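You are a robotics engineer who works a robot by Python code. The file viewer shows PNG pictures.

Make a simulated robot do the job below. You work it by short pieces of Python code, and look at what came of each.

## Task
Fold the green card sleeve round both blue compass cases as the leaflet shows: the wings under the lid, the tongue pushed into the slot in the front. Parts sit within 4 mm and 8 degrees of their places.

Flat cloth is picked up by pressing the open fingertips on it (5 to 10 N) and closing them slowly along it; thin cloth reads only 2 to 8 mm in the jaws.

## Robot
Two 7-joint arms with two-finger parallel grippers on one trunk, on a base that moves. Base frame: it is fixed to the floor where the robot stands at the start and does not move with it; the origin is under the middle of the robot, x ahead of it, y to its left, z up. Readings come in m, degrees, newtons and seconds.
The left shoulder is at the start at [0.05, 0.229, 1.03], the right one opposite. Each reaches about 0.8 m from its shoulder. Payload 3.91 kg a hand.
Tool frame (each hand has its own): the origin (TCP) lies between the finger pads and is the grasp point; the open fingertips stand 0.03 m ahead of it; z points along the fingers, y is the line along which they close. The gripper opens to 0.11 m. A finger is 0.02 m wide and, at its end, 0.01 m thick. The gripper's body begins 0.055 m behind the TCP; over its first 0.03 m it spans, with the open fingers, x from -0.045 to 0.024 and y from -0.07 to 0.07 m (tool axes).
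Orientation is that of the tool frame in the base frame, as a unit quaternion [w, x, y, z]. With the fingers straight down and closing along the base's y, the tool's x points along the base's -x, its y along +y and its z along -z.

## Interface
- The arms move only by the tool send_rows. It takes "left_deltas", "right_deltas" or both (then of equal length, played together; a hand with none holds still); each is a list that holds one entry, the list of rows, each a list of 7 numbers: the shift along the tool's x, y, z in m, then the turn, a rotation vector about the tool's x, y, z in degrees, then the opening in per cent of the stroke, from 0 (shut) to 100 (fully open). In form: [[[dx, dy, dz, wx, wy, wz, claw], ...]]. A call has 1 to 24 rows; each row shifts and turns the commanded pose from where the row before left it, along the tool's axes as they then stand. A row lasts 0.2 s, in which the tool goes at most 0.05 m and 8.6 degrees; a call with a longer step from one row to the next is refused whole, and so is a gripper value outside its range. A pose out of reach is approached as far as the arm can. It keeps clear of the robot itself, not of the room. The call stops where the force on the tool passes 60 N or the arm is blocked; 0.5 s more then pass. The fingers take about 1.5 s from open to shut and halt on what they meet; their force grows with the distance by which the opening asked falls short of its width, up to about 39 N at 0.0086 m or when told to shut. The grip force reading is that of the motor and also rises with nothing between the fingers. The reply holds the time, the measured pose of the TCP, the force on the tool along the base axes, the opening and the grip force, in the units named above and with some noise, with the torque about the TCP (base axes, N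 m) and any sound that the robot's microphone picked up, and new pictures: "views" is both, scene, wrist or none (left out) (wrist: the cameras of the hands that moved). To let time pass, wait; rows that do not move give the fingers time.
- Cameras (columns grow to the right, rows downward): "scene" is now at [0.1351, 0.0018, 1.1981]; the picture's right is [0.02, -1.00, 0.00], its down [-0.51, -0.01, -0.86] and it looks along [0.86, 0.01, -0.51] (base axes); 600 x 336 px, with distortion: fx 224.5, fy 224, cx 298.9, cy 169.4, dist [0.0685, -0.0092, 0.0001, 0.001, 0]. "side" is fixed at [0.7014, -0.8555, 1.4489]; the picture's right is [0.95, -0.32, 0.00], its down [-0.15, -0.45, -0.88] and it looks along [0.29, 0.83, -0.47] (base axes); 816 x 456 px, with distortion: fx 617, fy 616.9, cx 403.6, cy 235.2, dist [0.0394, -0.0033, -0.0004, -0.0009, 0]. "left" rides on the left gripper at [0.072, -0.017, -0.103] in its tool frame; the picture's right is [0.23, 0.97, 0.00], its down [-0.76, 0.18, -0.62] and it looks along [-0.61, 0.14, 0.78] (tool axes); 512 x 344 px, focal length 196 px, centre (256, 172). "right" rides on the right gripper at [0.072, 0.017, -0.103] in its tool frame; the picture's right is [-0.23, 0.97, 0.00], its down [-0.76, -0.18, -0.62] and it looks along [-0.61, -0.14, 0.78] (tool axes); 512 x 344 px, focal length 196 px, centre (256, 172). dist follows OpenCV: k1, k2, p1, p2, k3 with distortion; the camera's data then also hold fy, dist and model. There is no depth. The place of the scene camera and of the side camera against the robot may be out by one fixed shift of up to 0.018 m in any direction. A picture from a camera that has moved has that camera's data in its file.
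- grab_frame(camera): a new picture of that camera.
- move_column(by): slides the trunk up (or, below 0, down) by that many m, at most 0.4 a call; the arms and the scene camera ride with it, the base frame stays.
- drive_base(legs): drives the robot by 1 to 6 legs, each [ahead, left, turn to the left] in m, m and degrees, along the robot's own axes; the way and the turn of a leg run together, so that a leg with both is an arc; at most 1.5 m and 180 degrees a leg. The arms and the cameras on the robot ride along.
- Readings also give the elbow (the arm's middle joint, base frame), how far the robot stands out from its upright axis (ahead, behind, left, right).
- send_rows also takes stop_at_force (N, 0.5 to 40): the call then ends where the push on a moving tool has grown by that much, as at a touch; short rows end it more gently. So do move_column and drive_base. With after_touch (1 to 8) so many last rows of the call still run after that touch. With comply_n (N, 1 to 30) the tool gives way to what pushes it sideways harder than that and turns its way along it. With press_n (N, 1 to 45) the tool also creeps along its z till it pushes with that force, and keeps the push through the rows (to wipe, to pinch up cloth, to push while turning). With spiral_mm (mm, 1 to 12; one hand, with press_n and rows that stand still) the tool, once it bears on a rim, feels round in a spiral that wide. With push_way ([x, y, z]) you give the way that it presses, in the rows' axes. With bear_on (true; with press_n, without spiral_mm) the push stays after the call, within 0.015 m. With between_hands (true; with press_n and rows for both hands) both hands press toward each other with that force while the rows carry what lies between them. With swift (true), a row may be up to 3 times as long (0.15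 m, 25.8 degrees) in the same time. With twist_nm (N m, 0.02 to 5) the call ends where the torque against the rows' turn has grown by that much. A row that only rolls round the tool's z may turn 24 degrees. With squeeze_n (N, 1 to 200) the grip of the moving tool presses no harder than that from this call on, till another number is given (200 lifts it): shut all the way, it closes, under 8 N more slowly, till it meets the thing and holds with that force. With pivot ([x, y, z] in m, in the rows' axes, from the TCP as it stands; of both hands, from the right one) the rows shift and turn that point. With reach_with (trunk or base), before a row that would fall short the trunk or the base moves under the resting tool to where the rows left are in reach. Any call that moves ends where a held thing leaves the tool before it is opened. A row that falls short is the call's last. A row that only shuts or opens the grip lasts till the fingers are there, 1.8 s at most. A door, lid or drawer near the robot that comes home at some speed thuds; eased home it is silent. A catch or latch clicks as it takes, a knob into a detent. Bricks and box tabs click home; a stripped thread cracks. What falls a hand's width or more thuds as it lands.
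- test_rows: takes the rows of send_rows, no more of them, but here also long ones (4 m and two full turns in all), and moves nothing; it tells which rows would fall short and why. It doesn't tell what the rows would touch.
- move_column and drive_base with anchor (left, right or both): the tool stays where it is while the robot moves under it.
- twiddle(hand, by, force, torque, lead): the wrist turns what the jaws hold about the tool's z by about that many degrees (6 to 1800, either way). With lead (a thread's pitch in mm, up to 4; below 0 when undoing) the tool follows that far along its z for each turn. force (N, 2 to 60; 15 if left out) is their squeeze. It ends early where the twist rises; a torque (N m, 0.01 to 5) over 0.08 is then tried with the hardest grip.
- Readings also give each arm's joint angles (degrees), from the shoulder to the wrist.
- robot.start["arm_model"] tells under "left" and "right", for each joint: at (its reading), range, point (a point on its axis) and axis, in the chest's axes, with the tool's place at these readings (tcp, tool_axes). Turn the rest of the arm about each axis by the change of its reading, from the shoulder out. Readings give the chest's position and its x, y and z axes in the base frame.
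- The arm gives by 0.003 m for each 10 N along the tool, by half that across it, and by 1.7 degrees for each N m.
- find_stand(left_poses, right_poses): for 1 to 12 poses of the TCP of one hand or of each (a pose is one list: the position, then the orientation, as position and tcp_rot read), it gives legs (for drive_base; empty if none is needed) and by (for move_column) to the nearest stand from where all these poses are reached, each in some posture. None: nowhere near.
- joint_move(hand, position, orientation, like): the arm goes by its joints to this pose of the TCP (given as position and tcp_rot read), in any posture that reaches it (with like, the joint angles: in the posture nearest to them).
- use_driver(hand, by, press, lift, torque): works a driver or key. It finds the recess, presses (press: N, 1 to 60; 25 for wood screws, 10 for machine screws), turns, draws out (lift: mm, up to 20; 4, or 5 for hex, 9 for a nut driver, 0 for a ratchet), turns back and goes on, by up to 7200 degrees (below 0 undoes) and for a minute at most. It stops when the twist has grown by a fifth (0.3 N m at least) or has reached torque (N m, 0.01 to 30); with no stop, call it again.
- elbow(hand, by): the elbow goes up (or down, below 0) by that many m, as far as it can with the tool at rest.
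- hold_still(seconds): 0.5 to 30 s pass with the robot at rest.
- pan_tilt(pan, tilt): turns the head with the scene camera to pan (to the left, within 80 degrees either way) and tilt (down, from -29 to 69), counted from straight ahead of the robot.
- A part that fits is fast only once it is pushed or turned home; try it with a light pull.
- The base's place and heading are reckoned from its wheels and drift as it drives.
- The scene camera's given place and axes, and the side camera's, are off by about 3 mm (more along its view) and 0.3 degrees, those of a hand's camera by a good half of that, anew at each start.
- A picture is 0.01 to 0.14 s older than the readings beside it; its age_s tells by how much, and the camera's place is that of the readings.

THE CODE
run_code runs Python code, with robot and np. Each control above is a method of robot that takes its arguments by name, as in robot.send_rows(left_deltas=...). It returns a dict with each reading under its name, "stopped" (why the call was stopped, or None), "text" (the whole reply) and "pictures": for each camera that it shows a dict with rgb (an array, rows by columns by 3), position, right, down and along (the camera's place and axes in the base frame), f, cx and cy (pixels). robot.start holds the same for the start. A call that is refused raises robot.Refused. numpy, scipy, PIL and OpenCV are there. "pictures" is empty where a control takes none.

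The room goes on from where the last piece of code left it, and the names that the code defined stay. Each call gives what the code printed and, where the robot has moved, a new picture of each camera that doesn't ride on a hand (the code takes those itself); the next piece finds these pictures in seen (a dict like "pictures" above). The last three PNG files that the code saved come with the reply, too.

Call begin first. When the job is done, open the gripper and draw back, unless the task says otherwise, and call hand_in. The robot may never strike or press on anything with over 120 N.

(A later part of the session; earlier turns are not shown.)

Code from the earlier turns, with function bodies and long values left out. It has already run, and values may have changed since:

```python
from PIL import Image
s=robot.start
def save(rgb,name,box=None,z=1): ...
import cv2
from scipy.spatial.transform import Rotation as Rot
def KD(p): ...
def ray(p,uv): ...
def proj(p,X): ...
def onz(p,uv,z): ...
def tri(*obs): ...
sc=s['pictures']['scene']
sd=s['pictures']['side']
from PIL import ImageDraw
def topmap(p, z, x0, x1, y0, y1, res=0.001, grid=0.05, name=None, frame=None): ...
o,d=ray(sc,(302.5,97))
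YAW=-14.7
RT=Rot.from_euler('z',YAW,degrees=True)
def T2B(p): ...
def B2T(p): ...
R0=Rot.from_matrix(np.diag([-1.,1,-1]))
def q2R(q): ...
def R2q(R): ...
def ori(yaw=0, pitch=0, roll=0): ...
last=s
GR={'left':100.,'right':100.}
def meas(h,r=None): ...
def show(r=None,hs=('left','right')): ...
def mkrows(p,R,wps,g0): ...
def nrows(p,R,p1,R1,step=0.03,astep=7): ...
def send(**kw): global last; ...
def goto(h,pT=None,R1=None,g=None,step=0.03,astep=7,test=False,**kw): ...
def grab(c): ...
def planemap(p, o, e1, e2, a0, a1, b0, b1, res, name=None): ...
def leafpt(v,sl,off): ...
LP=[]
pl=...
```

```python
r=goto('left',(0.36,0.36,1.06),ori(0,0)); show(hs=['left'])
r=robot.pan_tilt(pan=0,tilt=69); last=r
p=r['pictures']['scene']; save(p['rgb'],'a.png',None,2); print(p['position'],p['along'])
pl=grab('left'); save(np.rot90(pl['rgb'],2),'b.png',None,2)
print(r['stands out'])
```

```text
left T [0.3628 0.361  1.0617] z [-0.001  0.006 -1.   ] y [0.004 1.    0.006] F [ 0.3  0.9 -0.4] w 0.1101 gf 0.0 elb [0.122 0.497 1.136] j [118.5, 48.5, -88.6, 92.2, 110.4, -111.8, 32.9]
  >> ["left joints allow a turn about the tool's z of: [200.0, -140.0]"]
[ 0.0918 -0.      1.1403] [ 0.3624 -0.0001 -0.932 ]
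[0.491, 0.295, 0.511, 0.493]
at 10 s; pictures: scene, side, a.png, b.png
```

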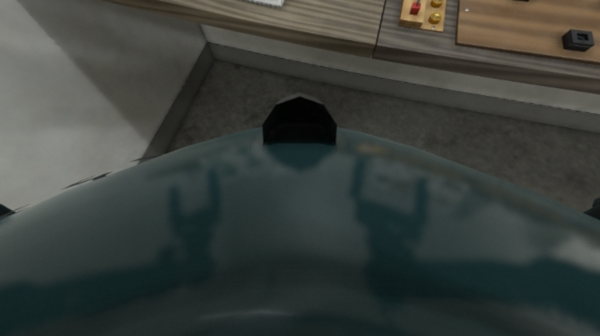

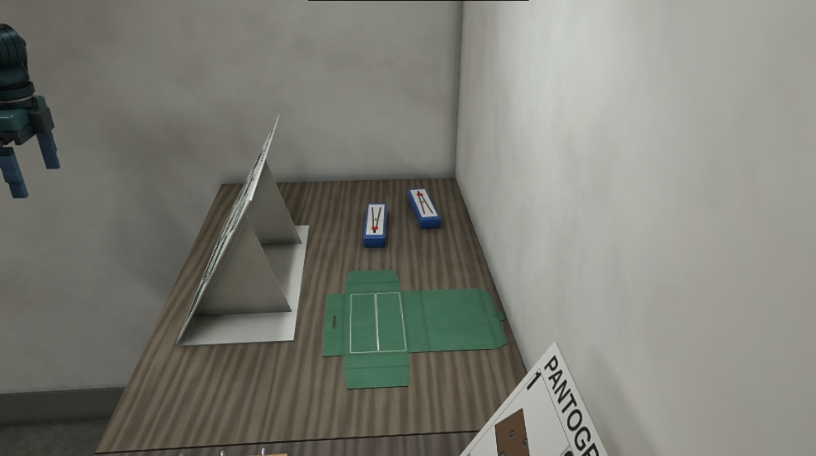

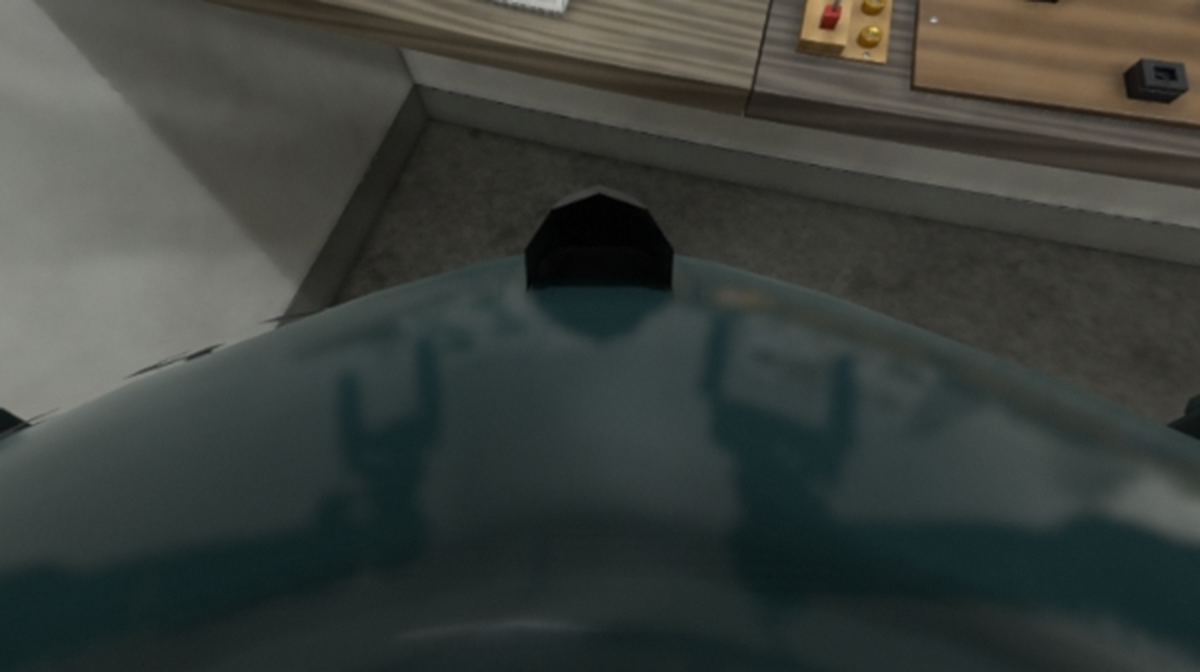

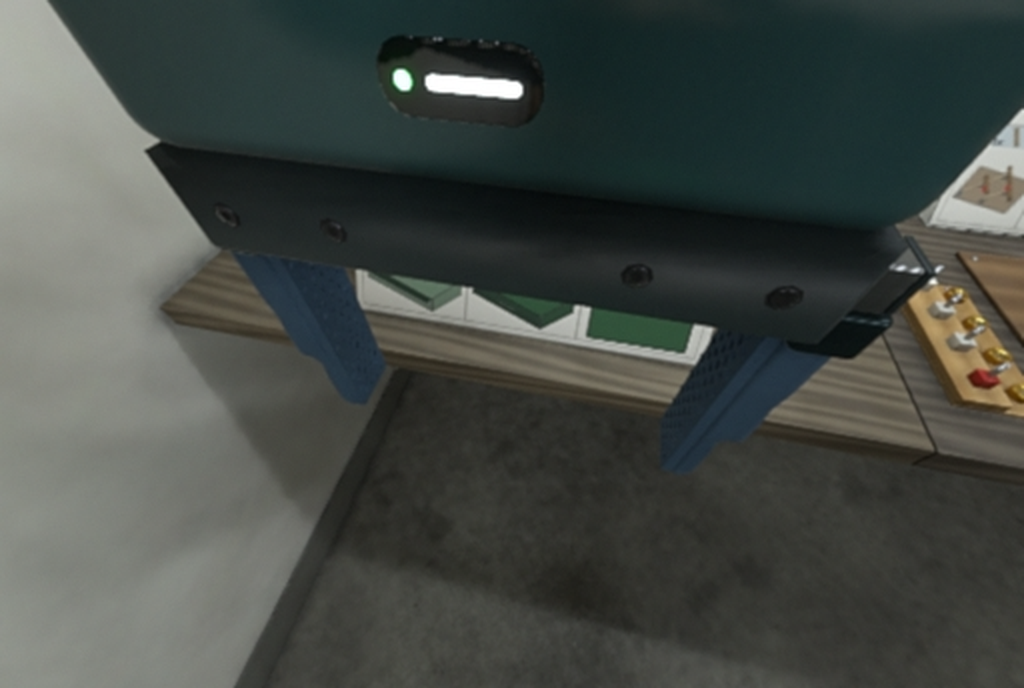

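```python
last=robot.pan_tilt(pan=0,tilt=35)
Rv=ori(-100,-15,-25)
print((RT.inv()*Rv).as_matrix())
print(goto('left',(0.27,0.36,0.92),Rv,test=True))
```

```text
[[ 0.1677  0.9513 -0.2588]
 [ 0.8735 -0.2651 -0.4082]
 [-0.4569 -0.1576 -0.8754]]
every row is in reach
at 12 s; pictures: scene, side
```

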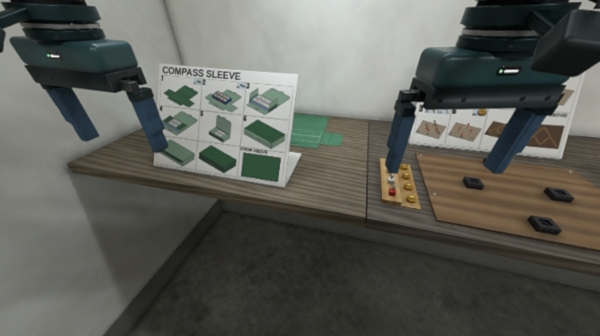

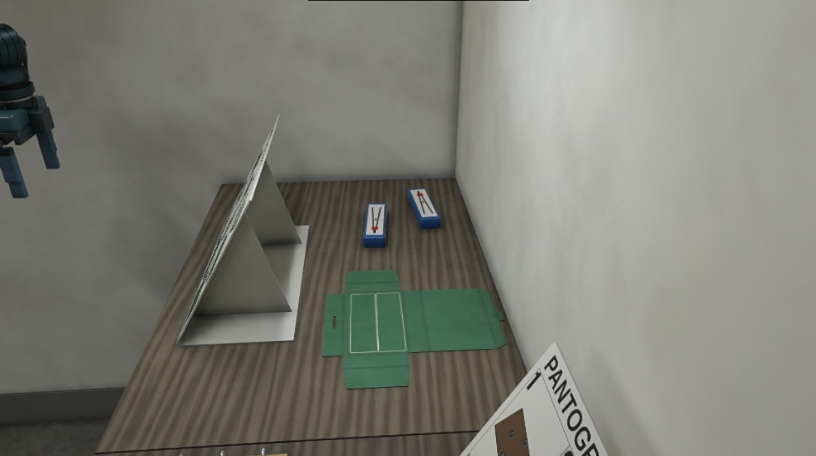

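```python
r=goto('left',(0.27,0.36,0.92),Rv); show(hs=['left'])
pl=grab('left'); 
def overlay(p,lines,name,z=2,rot=True,box=None):
    I=Image.fromarray(np.asarray(p['rgb'])); W,H=I.size
    I=I.resize((int(W*z),int(H*z)),Image.LANCZOS); d=ImageDraw.Draw(I)
    for L,col in lines:
        L=np.array(L,float); pts=np.concatenate([np.linspace(L[i],L[i+1],8) for i in range(len(L)-1)]) if len(L)>1 else L
        ok=((pts-np.array(p['position']))@np.array(p['along']))>0.02
        uv=(proj(p,pts)+0.5)*z-0.5
        uv=[tuple(x) for x in uv[ok]]
        if len(uv)>1: d.line(uv,fill=col,width=1)
        elif len(uv)==1: d.ellipse([uv[0][0]-2,uv[0][1]-2,uv[0][0]+2,uv[0][1]+2],outline=col)
    if box: I=I.crop([int(b*z) for b in box])
    if rot: I=I.rotate(180)
    I.save(name)
overlay(pl,[([(x,0,0),(x,0,1.0)],c) for x,c in((0.1,'red'),(0.15,'yellow'),(0.2,'lime'),(0.3,'cyan'))]+[([(0,0,z),(0.3,0,z)],'white') for z in (0.4,0.6,0.8)],'a.png',2.5)
```

```text
left T [0.2695 0.3596 0.9207] z [-0.263 -0.411 -0.873] y [ 0.951 -0.264 -0.162] F [ 0.2  0.1 -0.3] w 0.1101 gf 0.2 elb [0.041 0.541 1.046] j [97.0, 69.6, -87.7, 108.0, 124.6, -100.9, -74.3]
  >> ["left joints allow a turn about the tool's z of: [100.0, -250.0]"]
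at 15 s; pictures: scene, side, a.png
```

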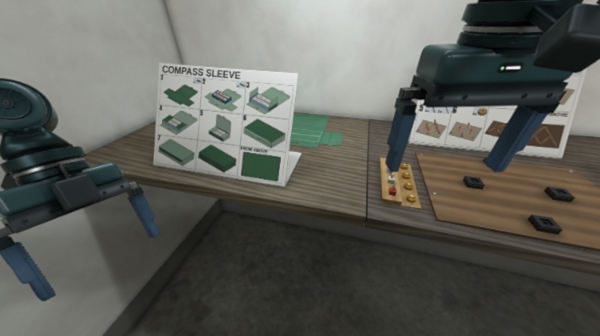

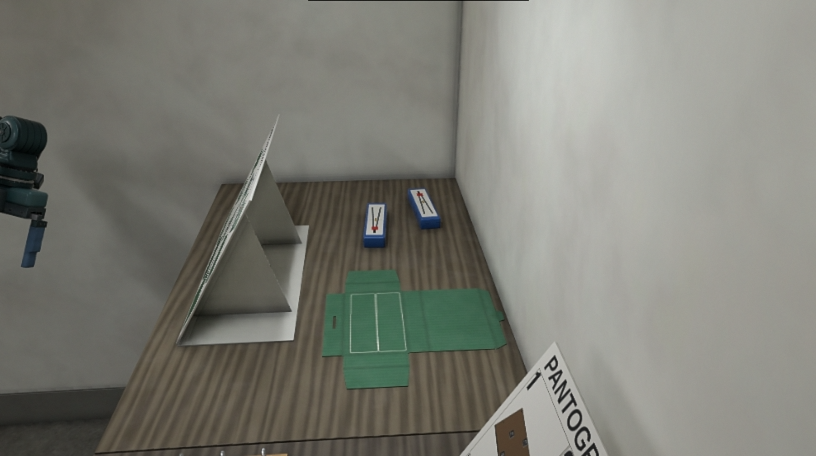

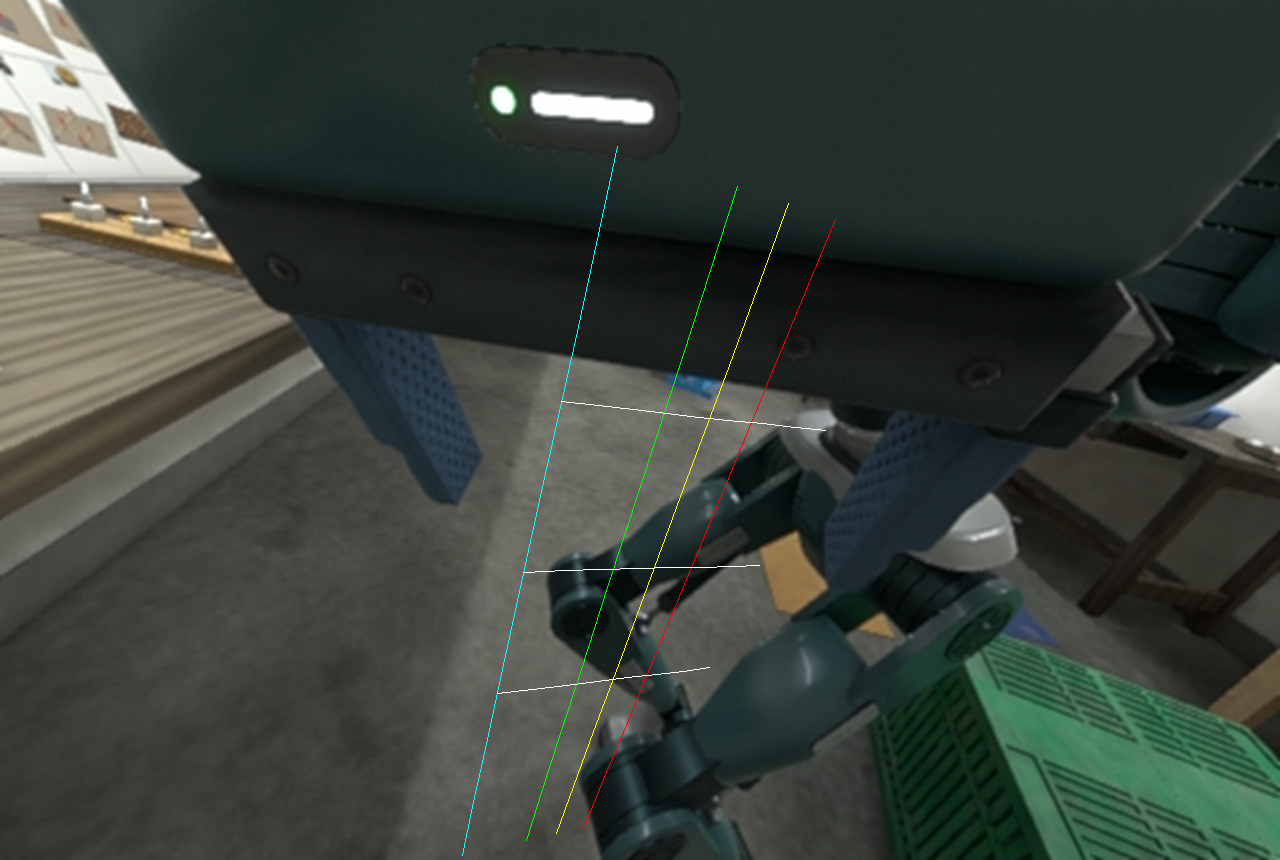

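```python
last=robot.move_column(by=0.24); show(); print(last['chest position'],last['trunk travel left (down, up)'],last['stands out'])
pl=grab('left'); 
overlay(pl,[([(x,0.1,0),(x,0.1,1.2)],c) for x,c in((0.05,'magenta'),(0.1,'red'),(0.15,'yellow'),(0.2,'lime'))]+[([(0,0.1,z),(0.3,0.1,z)],'white') for z in (0.6,0.8,1.0)],'a.png',2.5)
```

```text
left T [0.2689 0.3599 1.1599] z [-0.262 -0.412 -0.873] y [ 0.952 -0.26  -0.163] F [ 1.1 -0.2  0. ] w 0.1101 gf 0.0 elb [0.039 0.539 1.283] j [95.8, 69.8, -86.6, 108.2, 124.1, -100.9, -74.1]
right T [ 0.4098 -0.0766  1.3026] z [ 0.  0. -1.] y [-0.254  0.967  0.   ] F [-0.6  0.7 -0.1] w 0.1101 gf 0.0 elb [ 0.37  -0.341  1.356] j [109.7, 42.8, -71.6, 106.2, -65.1, 115.2, -108.5]
[-0.0002, 0.0013, 1.2707] [-0.49, 0.013] [0.476, 0.295, 0.576, 0.493]
at 19 s; pictures: scene, side, a.png
```

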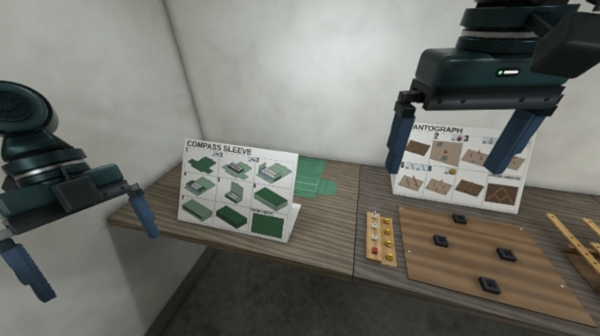

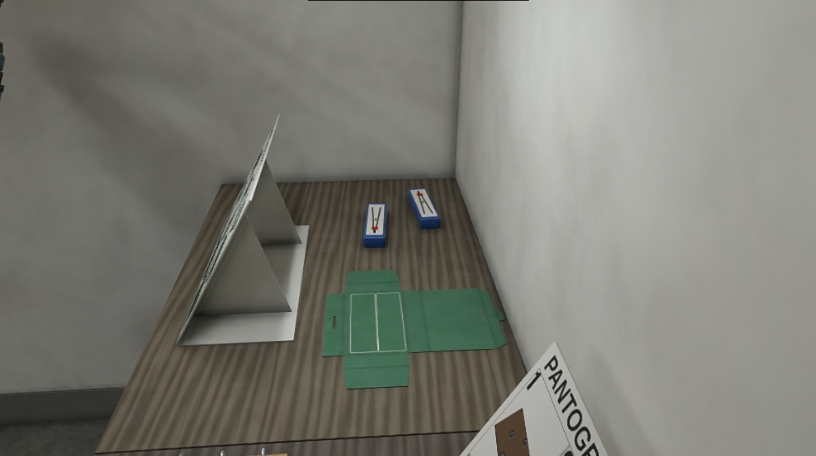

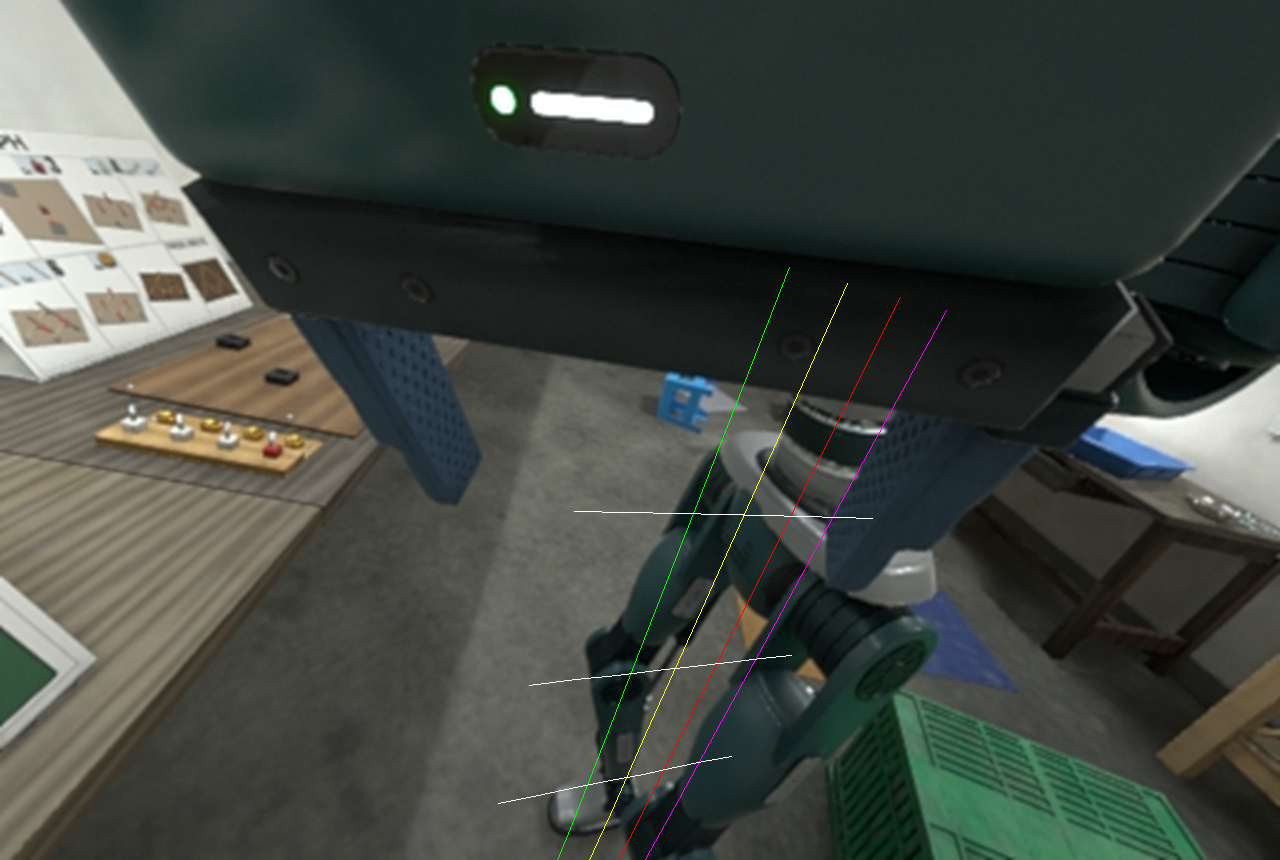

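```python
Rn=R0
r=goto('left',B2T((0.38,0.18,1.28)),Rn); show()
r=robot.drive_base(legs=[[0,0,-14.5],[0.28,0.22,0]]); last=r; show(); print(r['robot x, y, heading'],B2T(r['chest position']),r['stands out'])
```

```text
left T [0.321  0.27   1.2826] z [ 0.003 -0.003 -1.   ] y [-0.252  0.968 -0.004] F [ 0.3 -0.1  0. ] w 0.1101 gf 0.0 elb [0.122 0.485 1.402] j [124.7, 45.7, -93.7, 108.4, 119.9, -101.9, 65.0]
right T [ 0.4093 -0.076   1.3034] z [ 0.  0. -1.] y [-0.254  0.967  0.   ] F [ 1.4  0.2 -0.4] w 0.1101 gf 0.1 elb [ 0.37  -0.343  1.358] j [109.9, 42.7, -71.5, 106.0, -65.0, 115.4, -108.5]
  >> ["left joints allow a turn about the tool's z of: [240.0, -130.0]"]
left T [0.6595 0.3969 1.2811] z [ 0.004 -0.003 -1.   ] y [ 0.008  1.    -0.003] F [-0.5  0.9  0. ] w 0.1101 gf 0.1 elb [0.523 0.655 1.396] j [124.7, 45.9, -93.7, 108.5, 119.9, -101.9, 65.0]
right T [0.6551 0.0397 1.3035] z [ 0.    -0.002 -1.   ] y [ 0.004  1.    -0.002] F [ 0.2 -0.1 -0.2] w 0.1101 gf 0.1 elb [ 0.549 -0.208  1.358] j [109.9, 42.7, -71.5, 106.0, -65.0, 115.4, -108.5]
[0.3229, 0.1409, -15.0] [0.2792 0.2195 1.2697] [0.424, 0.295, 0.499, 0.493]
at 27 s; pictures: scene, side
```

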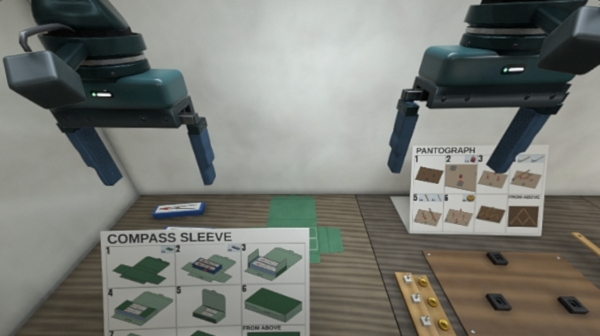

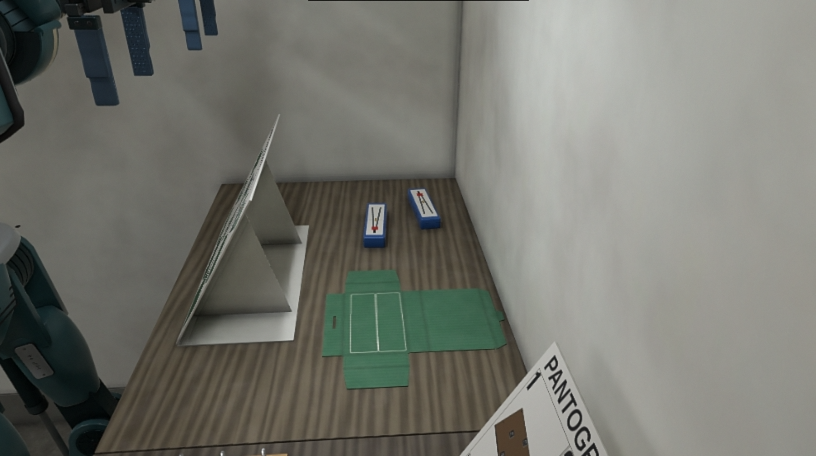

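```python
sd2=seen['side']
L=[]
for u,c in((0.33,'magenta'),(0.38,'red'),(0.43,'yellow'),(0.48,'lime'),(0.528,'cyan')):
    L.append(([T2B((u,0.34,0.4)),T2B((u,0.34,1.3))],c))
for z in (0.6,0.7,0.75,0.8,0.9,1.0,1.1,1.2): L.append(([T2B((0.28,0.34,z)),T2B((0.528,0.34,z))],'white' if z!=0.8 else 'orange'))
overlay(sd2,L,'a.png',2.5,False,(0,0,330,456))
print(robot.find_stand(left_poses=[list(T2B((1.043,0.672,0.83)))+R2q(ori(-90))]))
```

```text
{'stopped': None, 'text': 'legs: [[0.075, 0.3, 0.0], [0.0, 0.0, -90.0]]\nby: -0.2', 'legs': [[0.075, 0.3, 0.0], [0.0, 0.0, -90.0]], 'by': -0.2, 'pictures': {}}
at 27 s; pictures: scene, side, a.png
```

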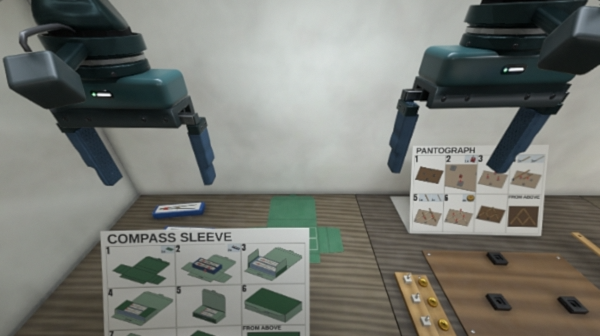

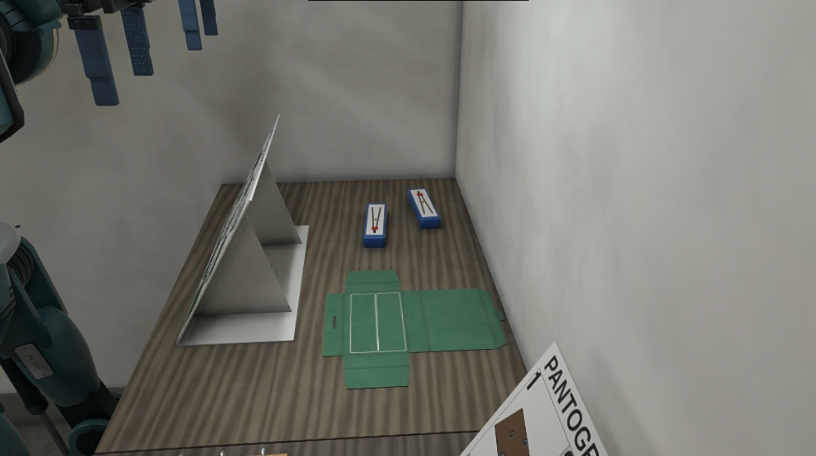

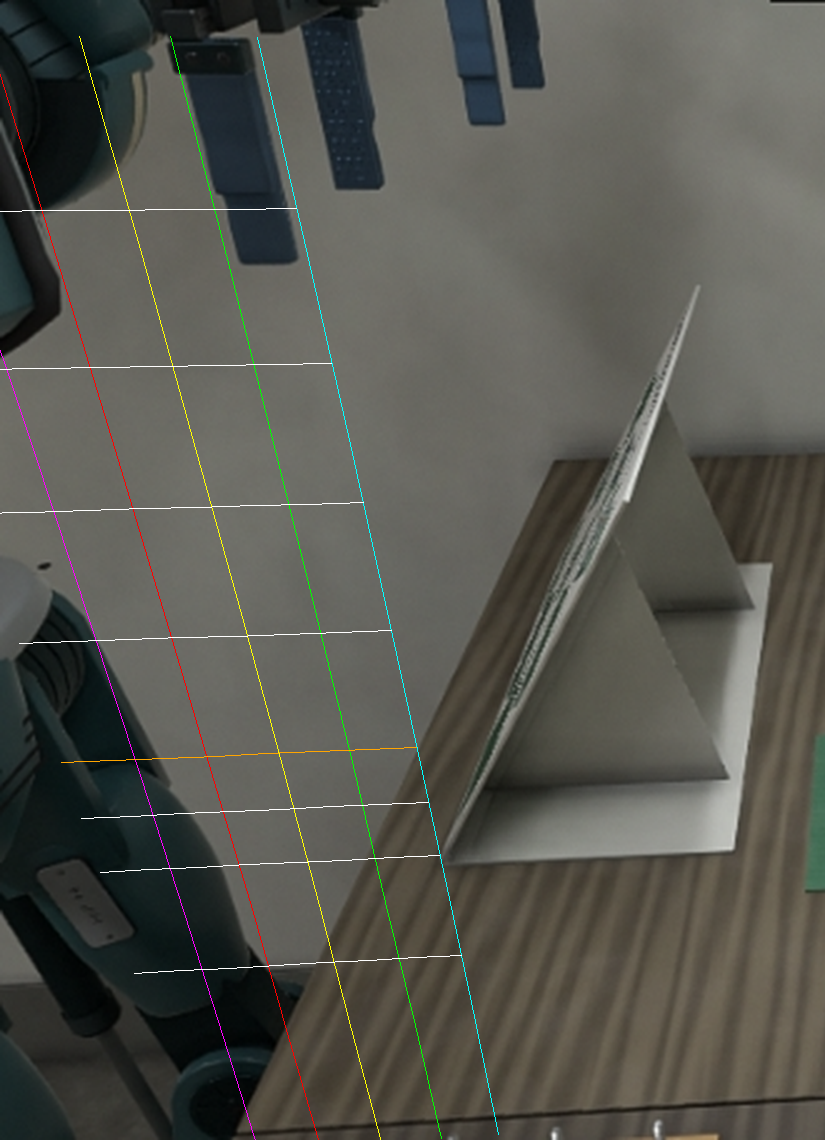

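```python
r=robot.drive_base(legs=[[0.08,0.03,0]]); last=r; show(); print(r['robot x, y, heading'],B2T(r['chest position']),r['stands out'])
sd2=grab('side')
def legpic(sd2,v):
    L=[]
    for u,c in((0.43,'yellow'),(0.48,'lime'),(0.528,'cyan')):
        L.append(([T2B((u,v,0.4)),T2B((u,v,1.3))],c))
    for z in (0.6,0.7,0.75,0.8,0.9,1.0,1.1,1.2): L.append(([T2B((0.38,v,z)),T2B((0.528,v,z))],'white' if z!=0.8 else 'orange'))
    overlay(sd2,L,'a.png',2.5,False,(0,0,330,456))
legpic(sd2,0.37)
```

```text
left T [0.7393 0.4275 1.282 ] z [ 0.005 -0.005 -1.   ] y [ 0.008  1.    -0.005] F [ 1.   0.2 -0.6] w 0.1101 gf 0.1 elb [0.605 0.683 1.4  ] j [124.7, 45.9, -93.7, 108.5, 119.9, -101.9, 65.0]
right T [0.7345 0.0708 1.3034] z [ 0.    -0.002 -1.   ] y [ 0.006  1.    -0.002] F [-0.2 -0.1  0.6] w 0.1101 gf 0.1 elb [ 0.63  -0.179  1.356] j [109.9, 42.7, -71.5, 106.0, -65.0, 115.4, -108.5]
[0.4107, 0.1517, -15.0] [0.3599 0.2498 1.27  ] [0.425, 0.295, 0.499, 0.493]
at 28 s; pictures: scene, side, a.png
```

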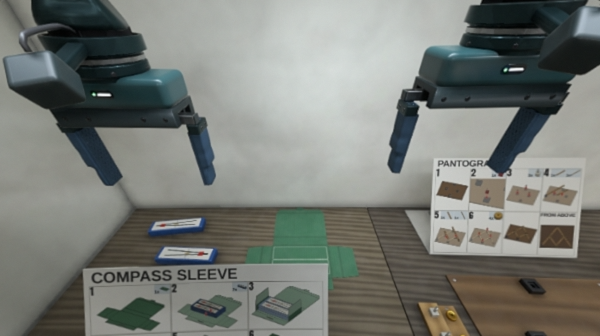

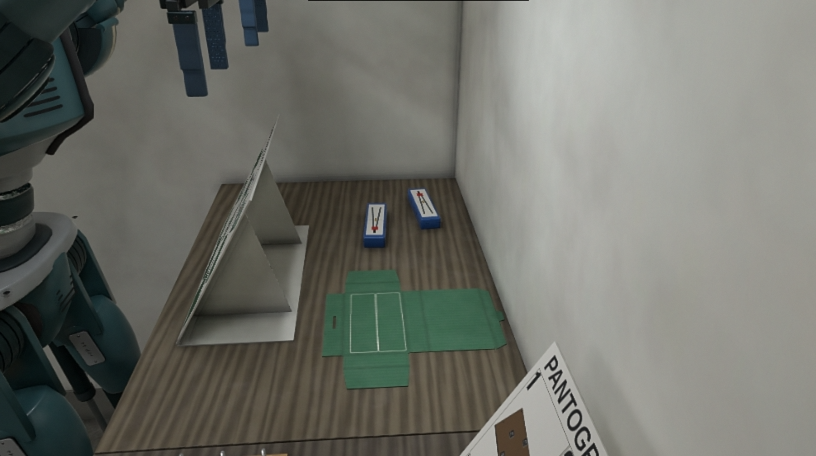

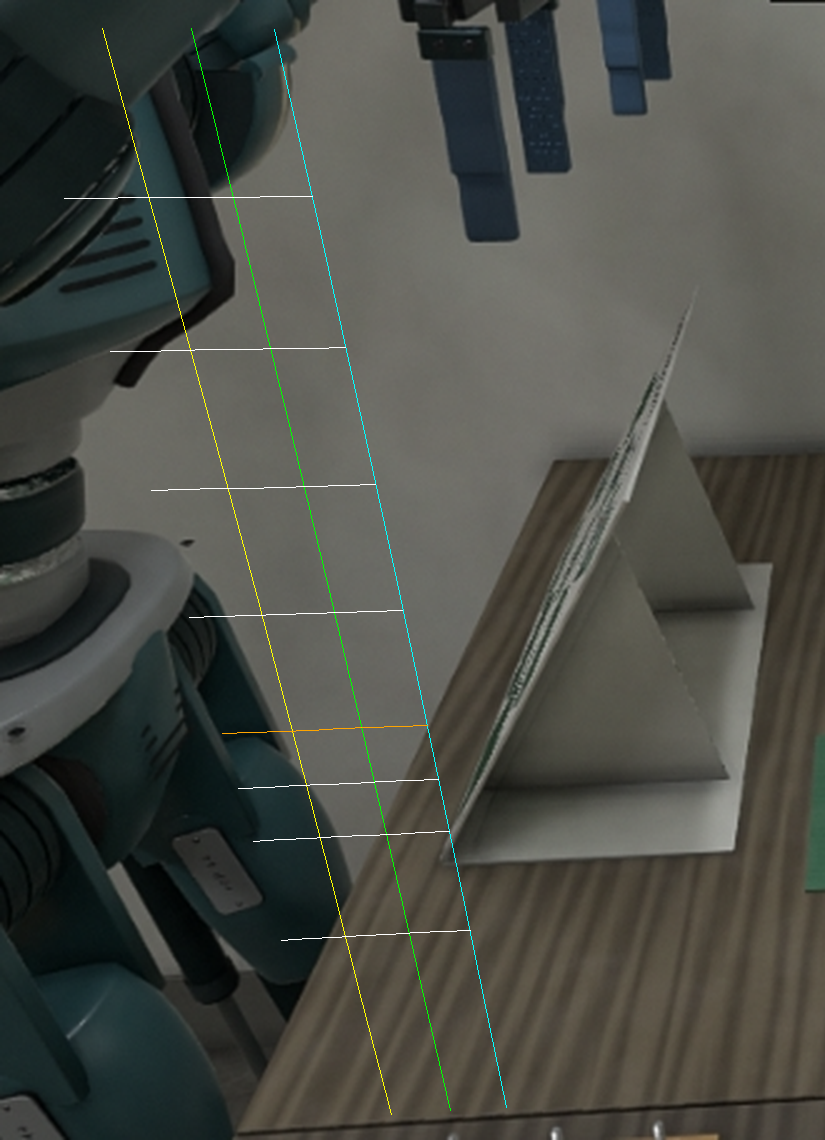

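```python
r=robot.drive_base(legs=[[0.05,0.0,0]]); last=r; show(); print(r['robot x, y, heading'],B2T(r['chest position']),r['stands out'])
r=robot.pan_tilt(pan=0,tilt=45); last=r
sc2=r['pictures']['scene']
FR=((0,0),YAW)
topmap(sc2,0.798,0.75,1.2,-0.1,0.9,0.0008,0.05,'a.png',FR)
topmap(grab('side'),0.798,0.75,1.2,-0.1,0.9,0.0008,0.05,'b.png',FR)
```

```text
left T [0.747  0.4261 1.2822] z [ 0.004 -0.003 -1.   ] y [ 0.008  1.    -0.003] F [ 0.  -0.1  0.3] w 0.1101 gf 0.0 elb [0.612 0.685 1.401] j [124.7, 45.9, -93.7, 108.5, 119.9, -101.9, 65.0]
right T [0.7421 0.0693 1.3037] z [ 0.    -0.002 -1.   ] y [ 0.006  1.    -0.002] F [0.5 0.9 0.6] w 0.1101 gf 0.0 elb [ 0.639 -0.178  1.358] j [109.9, 42.7, -71.5, 106.0, -65.0, 115.4, -108.5]
STOPPED stopped in leg 1: the robot was blocked (the scanner: something stands in the base's way); the commanded pose is now the measured one
  >> ['stops so far: 1', "stopped in leg 1: the robot was blocked (the scanner: something stands in the base's way); the commanded pose is now the measured one"]
[0.4181, 0.147, -15.0] [0.3671 0.248  1.2686] [0.424, 0.295, 0.499, 0.493]
at 32 s; pictures: scene, side, a.png, b.png
```

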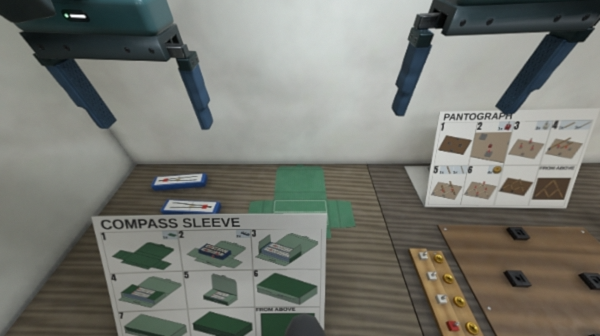

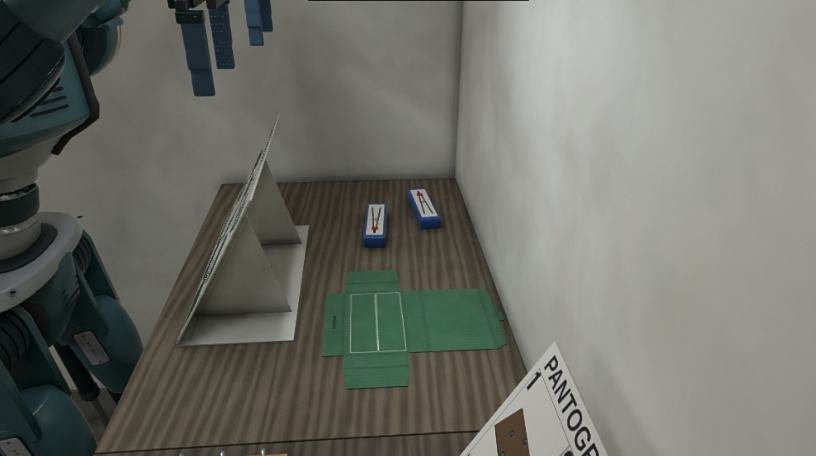

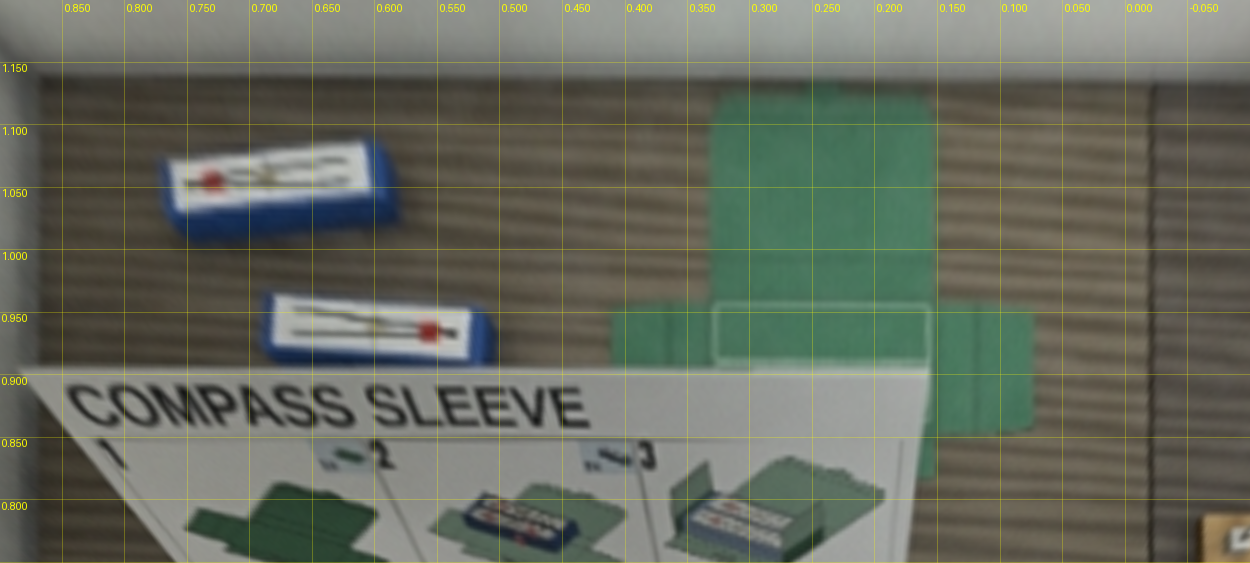

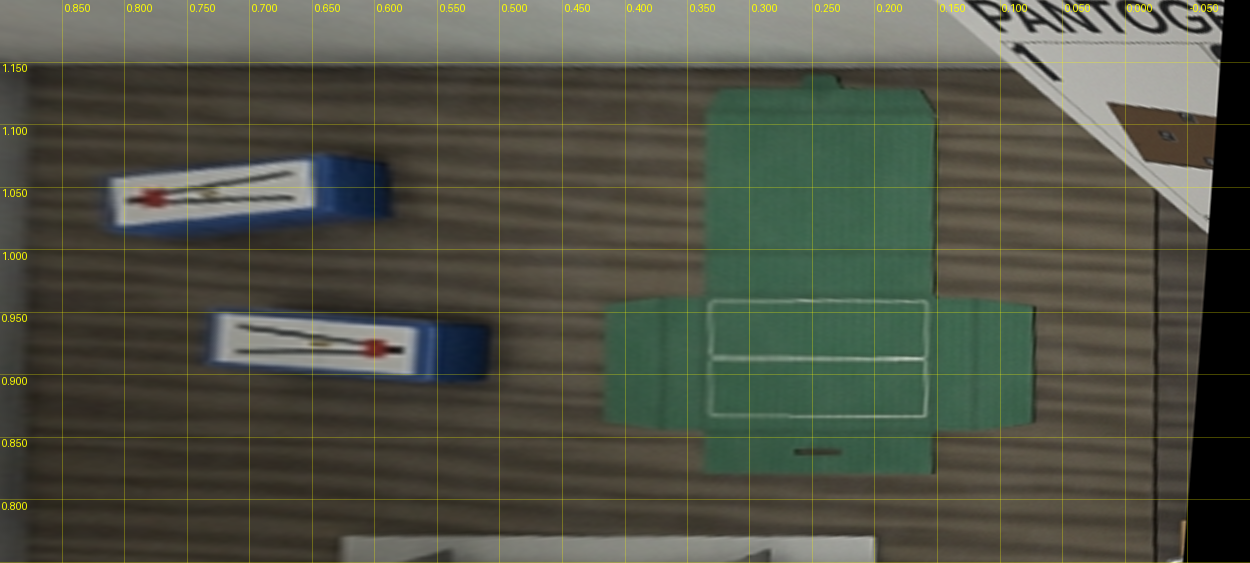

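```python
AM=s['arm_model']
def fk(h,q,r=None):
    r=r or last; m=AM[h]; pts=[np.array(x,float) for x in m['point']]+[np.array(m['tcp'],float)]; ax=[np.array(a,float)/np.linalg.norm(a) for a in m['axis']]
    M=np.array(m['tool_axes'],float).T
    for i in range(7):
        Ri=Rot.from_rotvec(ax[i]*np.radians(q[i]-m['at'][i]))
        for j in range(i+1,8): pts[j]=pts[i]+Ri.apply(pts[j]-pts[i])
        for j in range(i+1,7): ax[j]=Ri.apply(ax[j])
        M=Ri.as_matrix()@M
    C=np.array(r['chest axes'],float).T; c=np.array(r['chest position'])
    return [c+C@p for p in pts],C@M
LEAF=np.array([[0.58+0.151*a,v,0.8+0.258*a] for a in np.linspace(0,1,14) for v in np.linspace(0.195,0.63,30)]+[[0.70+0.05*a,v,1.0-0.2*a] for a in np.linspace(0,1,8) for v in (0.28,0.54)])
def segd(P,a,b):
    t=np.clip((P-a)@(b-a)/((b-a)@(b-a)),0,1); return np.linalg.norm(P-(a+t[:,None]*(b-a)),axis=1).min()
def clear(h,r=None):
    r=r or last; pts,M=fk(h,r[h+'_joint angles'],r); S,E,W,Tc=[B2T(pts[i]) for i in (1,3,5,7)]
    p,R=meas(h,r); cam=B2T(p+R.apply([0.072,0,-0.103]))
    return dict(upper=round(segd(LEAF,S,E),3),fore=round(segd(LEAF,E,W),3),hand=round(segd(LEAF,W,Tc),3),cam=round(np.linalg.norm(LEAF-cam,axis=1).min(),3),SW=round(np.linalg.norm(W-S),3),fkerr=round(np.linalg.norm(Tc-B2T(p)),4))
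_show=show
def show(r=None,hs=('left','right')):
    _show(r,hs)
    for h in hs: print('   ',h,{k:float(v) for k,v in clear(h,r).items()})
show()
print(goto('right',(0.86,0.10,1.10),ori(20,10),test=True))
r=goto('right',(0.86,0.10,1.10),ori(20,10)); show(hs=['right'])
```

```text
left T [0.747  0.4261 1.2822] z [ 0.004 -0.003 -1.   ] y [ 0.008  1.    -0.003] F [-0.   0.5 -0.3] w 0.1101 gf 0.0 elb [0.612 0.685 1.401] j [124.7, 45.9, -93.7, 108.5, 119.9, -101.9, 65.0]
right T [0.7421 0.0693 1.3037] z [ 0.    -0.002 -1.   ] y [ 0.006  1.    -0.002] F [ 0.7 -0.7 -1.9] w 0.1101 gf 0.1 elb [ 0.639 -0.178  1.358] j [109.9, 42.7, -71.5, 106.0, -65.0, 115.4, -108.5]
  >> ['stops so far: 1']
    left {'upper': 0.35, 'fore': 0.365, 'hand': 0.224, 'cam': 0.332, 'SW': 0.389, 'fkerr': 0.0009}
    right {'upper': 0.415, 'fore': 0.443, 'hand': 0.276, 'cam': 0.375, 'SW': 0.399, 'fkerr': 0.0019}
every row is in reach
right T [0.8603 0.1019 1.0991] z [ 0.172  0.006 -0.985] y [-0.337  0.94  -0.053] F [ 0.2 -0.5 -0.6] w 0.1101 gf 0.0 elb [ 0.672 -0.159  1.29 ] j [94.8, 37.9, -93.5, 100.8, -95.2, 83.9, -137.1]
  >> ["right joints allow a turn about the tool's z of: [310.0, -30.0]", 'stops so far: 1']
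    right {'upper': 0.394, 'fore': 0.266, 'hand': 0.166, 'cam': 0.182, 'SW': 0.42, 'fkerr': 0.0018}
at 34 s; pictures: scene, side
```

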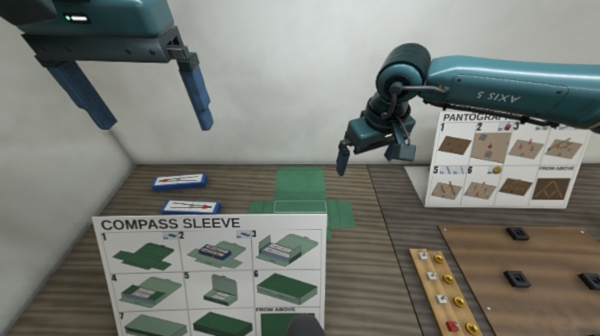

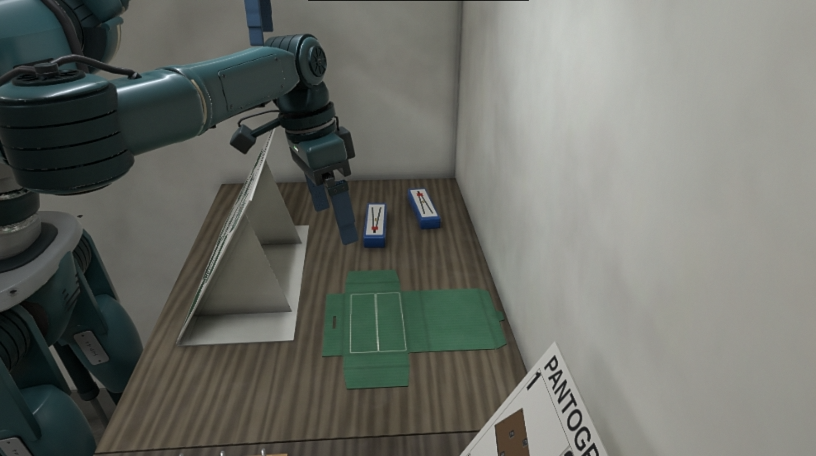

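```python
r=goto('right',(0.93,0.22,0.98),ori(10,12)); show(hs=['right'])
pr1=grab('right'); save(np.rot90(pr1['rgb'],2),'a.png',None,2.5)
r=goto('right',(1.04,0.23,0.90),ori(10,35)); show(hs=['right'])
pr2=grab('right'); save(np.rot90(pr2['rgb'],2),'b.png',None,2.5)
```

```text
right T [0.9297 0.2181 0.9817] z [ 0.209 -0.005 -0.978] y [-0.171  0.984 -0.042] F [-0.4 -0.1  0.2] w 0.1101 gf 0.3 elb [ 0.719 -0.019  1.228] j [82.2, 11.1, -97.9, 69.3, -104.9, 72.8, -128.5]
  >> ["right joints allow a turn about the tool's z of: [320.0, -40.0]", 'stops so far: 1']
    right {'upper': 0.276, 'fore': 0.173, 'hand': 0.178, 'cam': 0.108, 'SW': 0.525, 'fkerr': 0.0017}
right T [1.0407 0.2325 0.9   ] z [ 0.573 -0.002 -0.82 ] y [-0.142  0.985 -0.101] F [-0.9  0.3 -0.2] w 0.1101 gf 0.1 elb [0.702 0.069 1.168] j [71.2, -5.9, -103.9, 31.9, -122.0, 44.4, -131.8]
  >> ["right joints allow a turn about the tool's z of: [320.0, -40.0]", 'stops so far: 1']
    right {'upper': 0.17, 'fore': 0.11, 'hand': 0.2, 'cam': 0.212, 'SW': 0.598, 'fkerr': 0.0019}
at 37 s; pictures: scene, side, a.png, b.png
```

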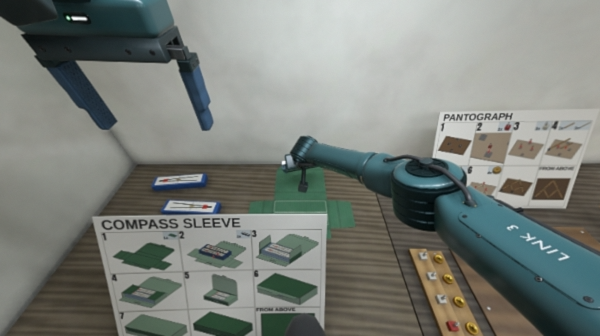

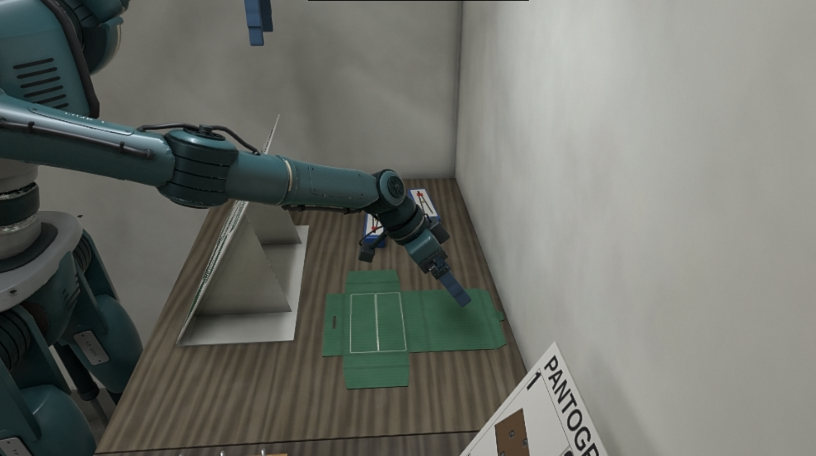

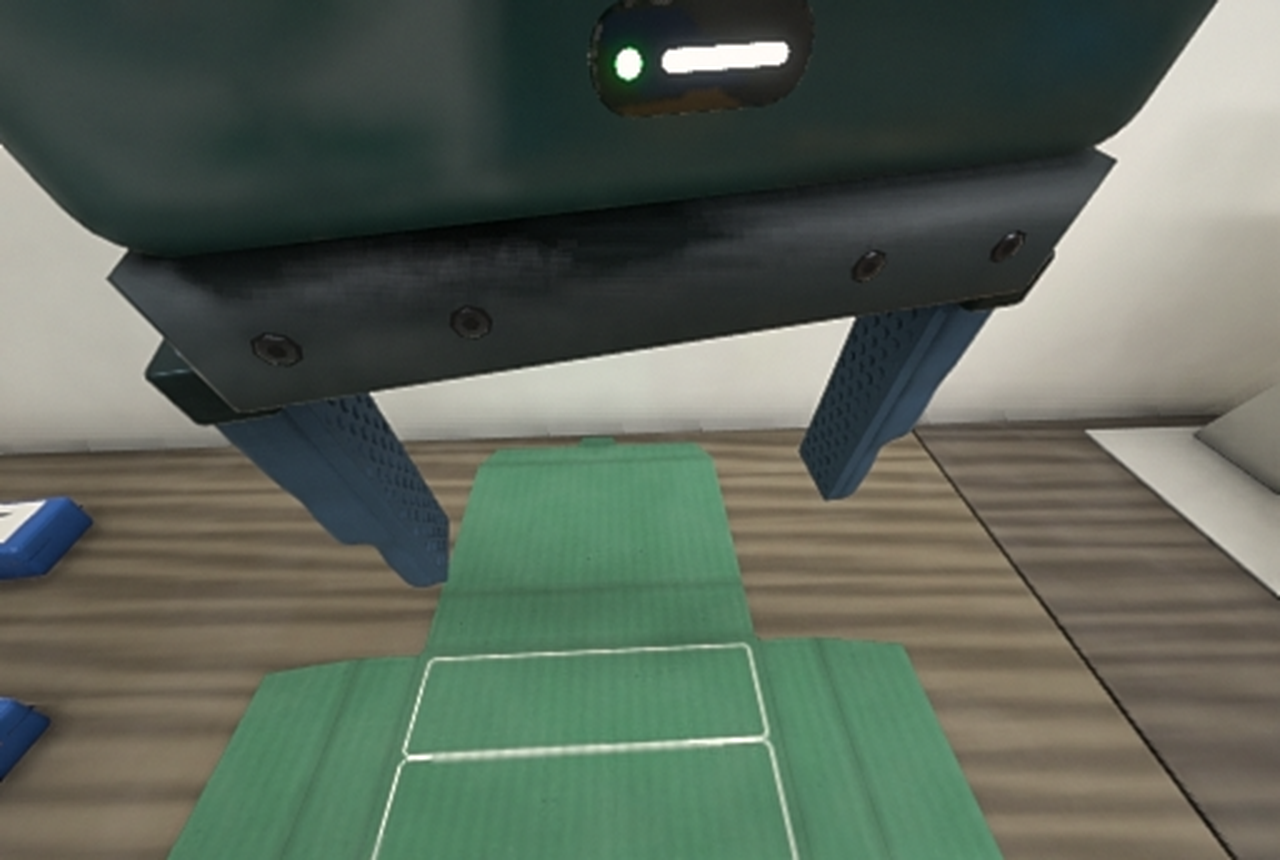

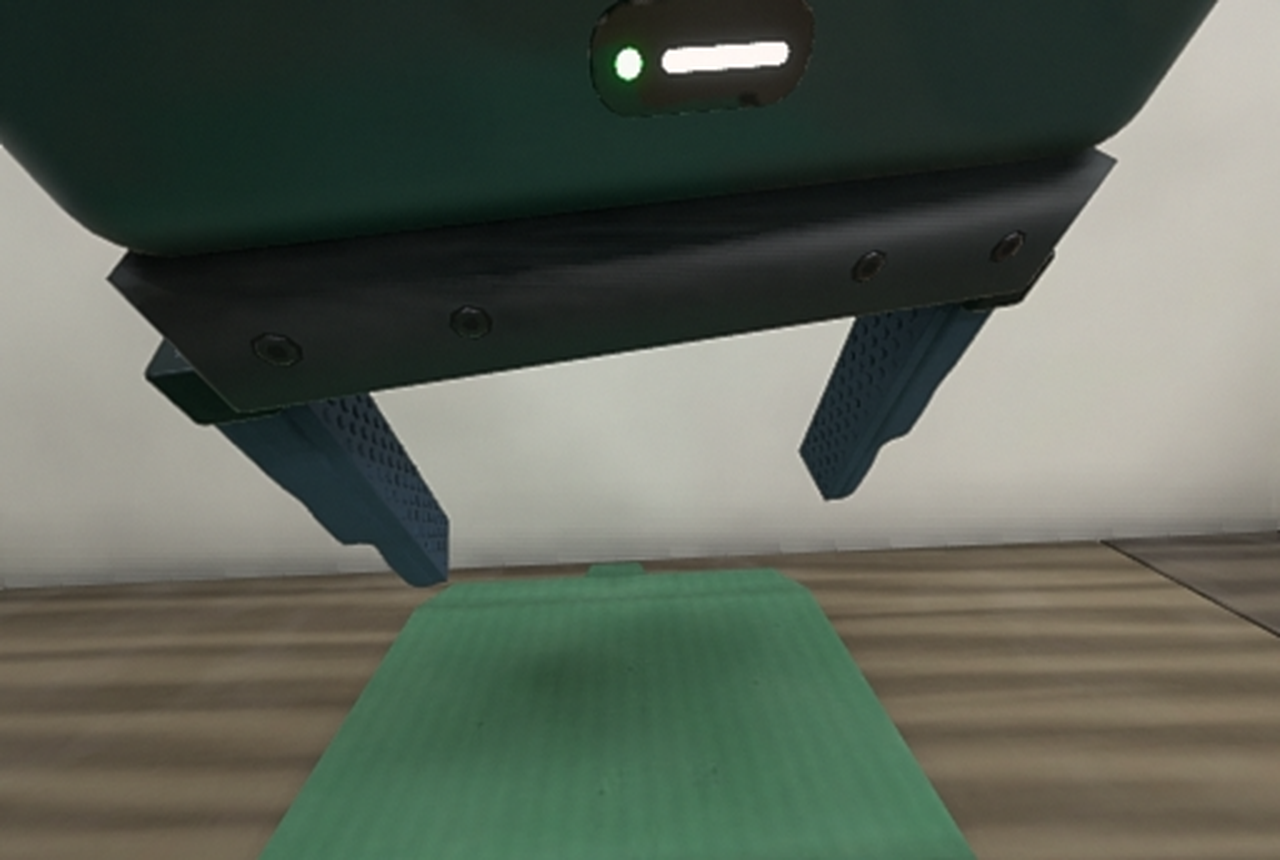

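```python
r=goto('right',(0.95,0.20,0.97),ori(10,15))
r=goto('right',(0.87,0.20,0.93),ori(10,-5)); show(hs=['right'])
pr3=grab('right'); save(np.rot90(pr3['rgb'],2),'a.png',None,2.5)
topmap(pr3,0.799,0.79,1.0,0.05,0.44,0.0003,0.02,'b.png',FR)
topmap(pr2,0.799,0.98,1.17,0.12,0.37,0.00025,0.02,'c.png',FR)
```

```text
right T [0.8714 0.1998 0.9294] z [-0.091  0.003 -0.996] y [-0.167  0.986  0.018] F [-0.1 -0.1 -0.4] w 0.1101 gf 0.1 elb [ 0.714 -0.031  1.195] j [76.4, 12.9, -97.6, 68.0, -94.1, 78.1, -134.0]
  >> ["right joints allow a turn about the tool's z of: [310.0, -30.0]", 'stops so far: 1']
    right {'upper': 0.267, 'fore': 0.149, 'hand': 0.151, 'cam': 0.082, 'SW': 0.528, 'fkerr': 0.0007}
at 39 s; pictures: scene, side, a.png, b.png, c.png
```

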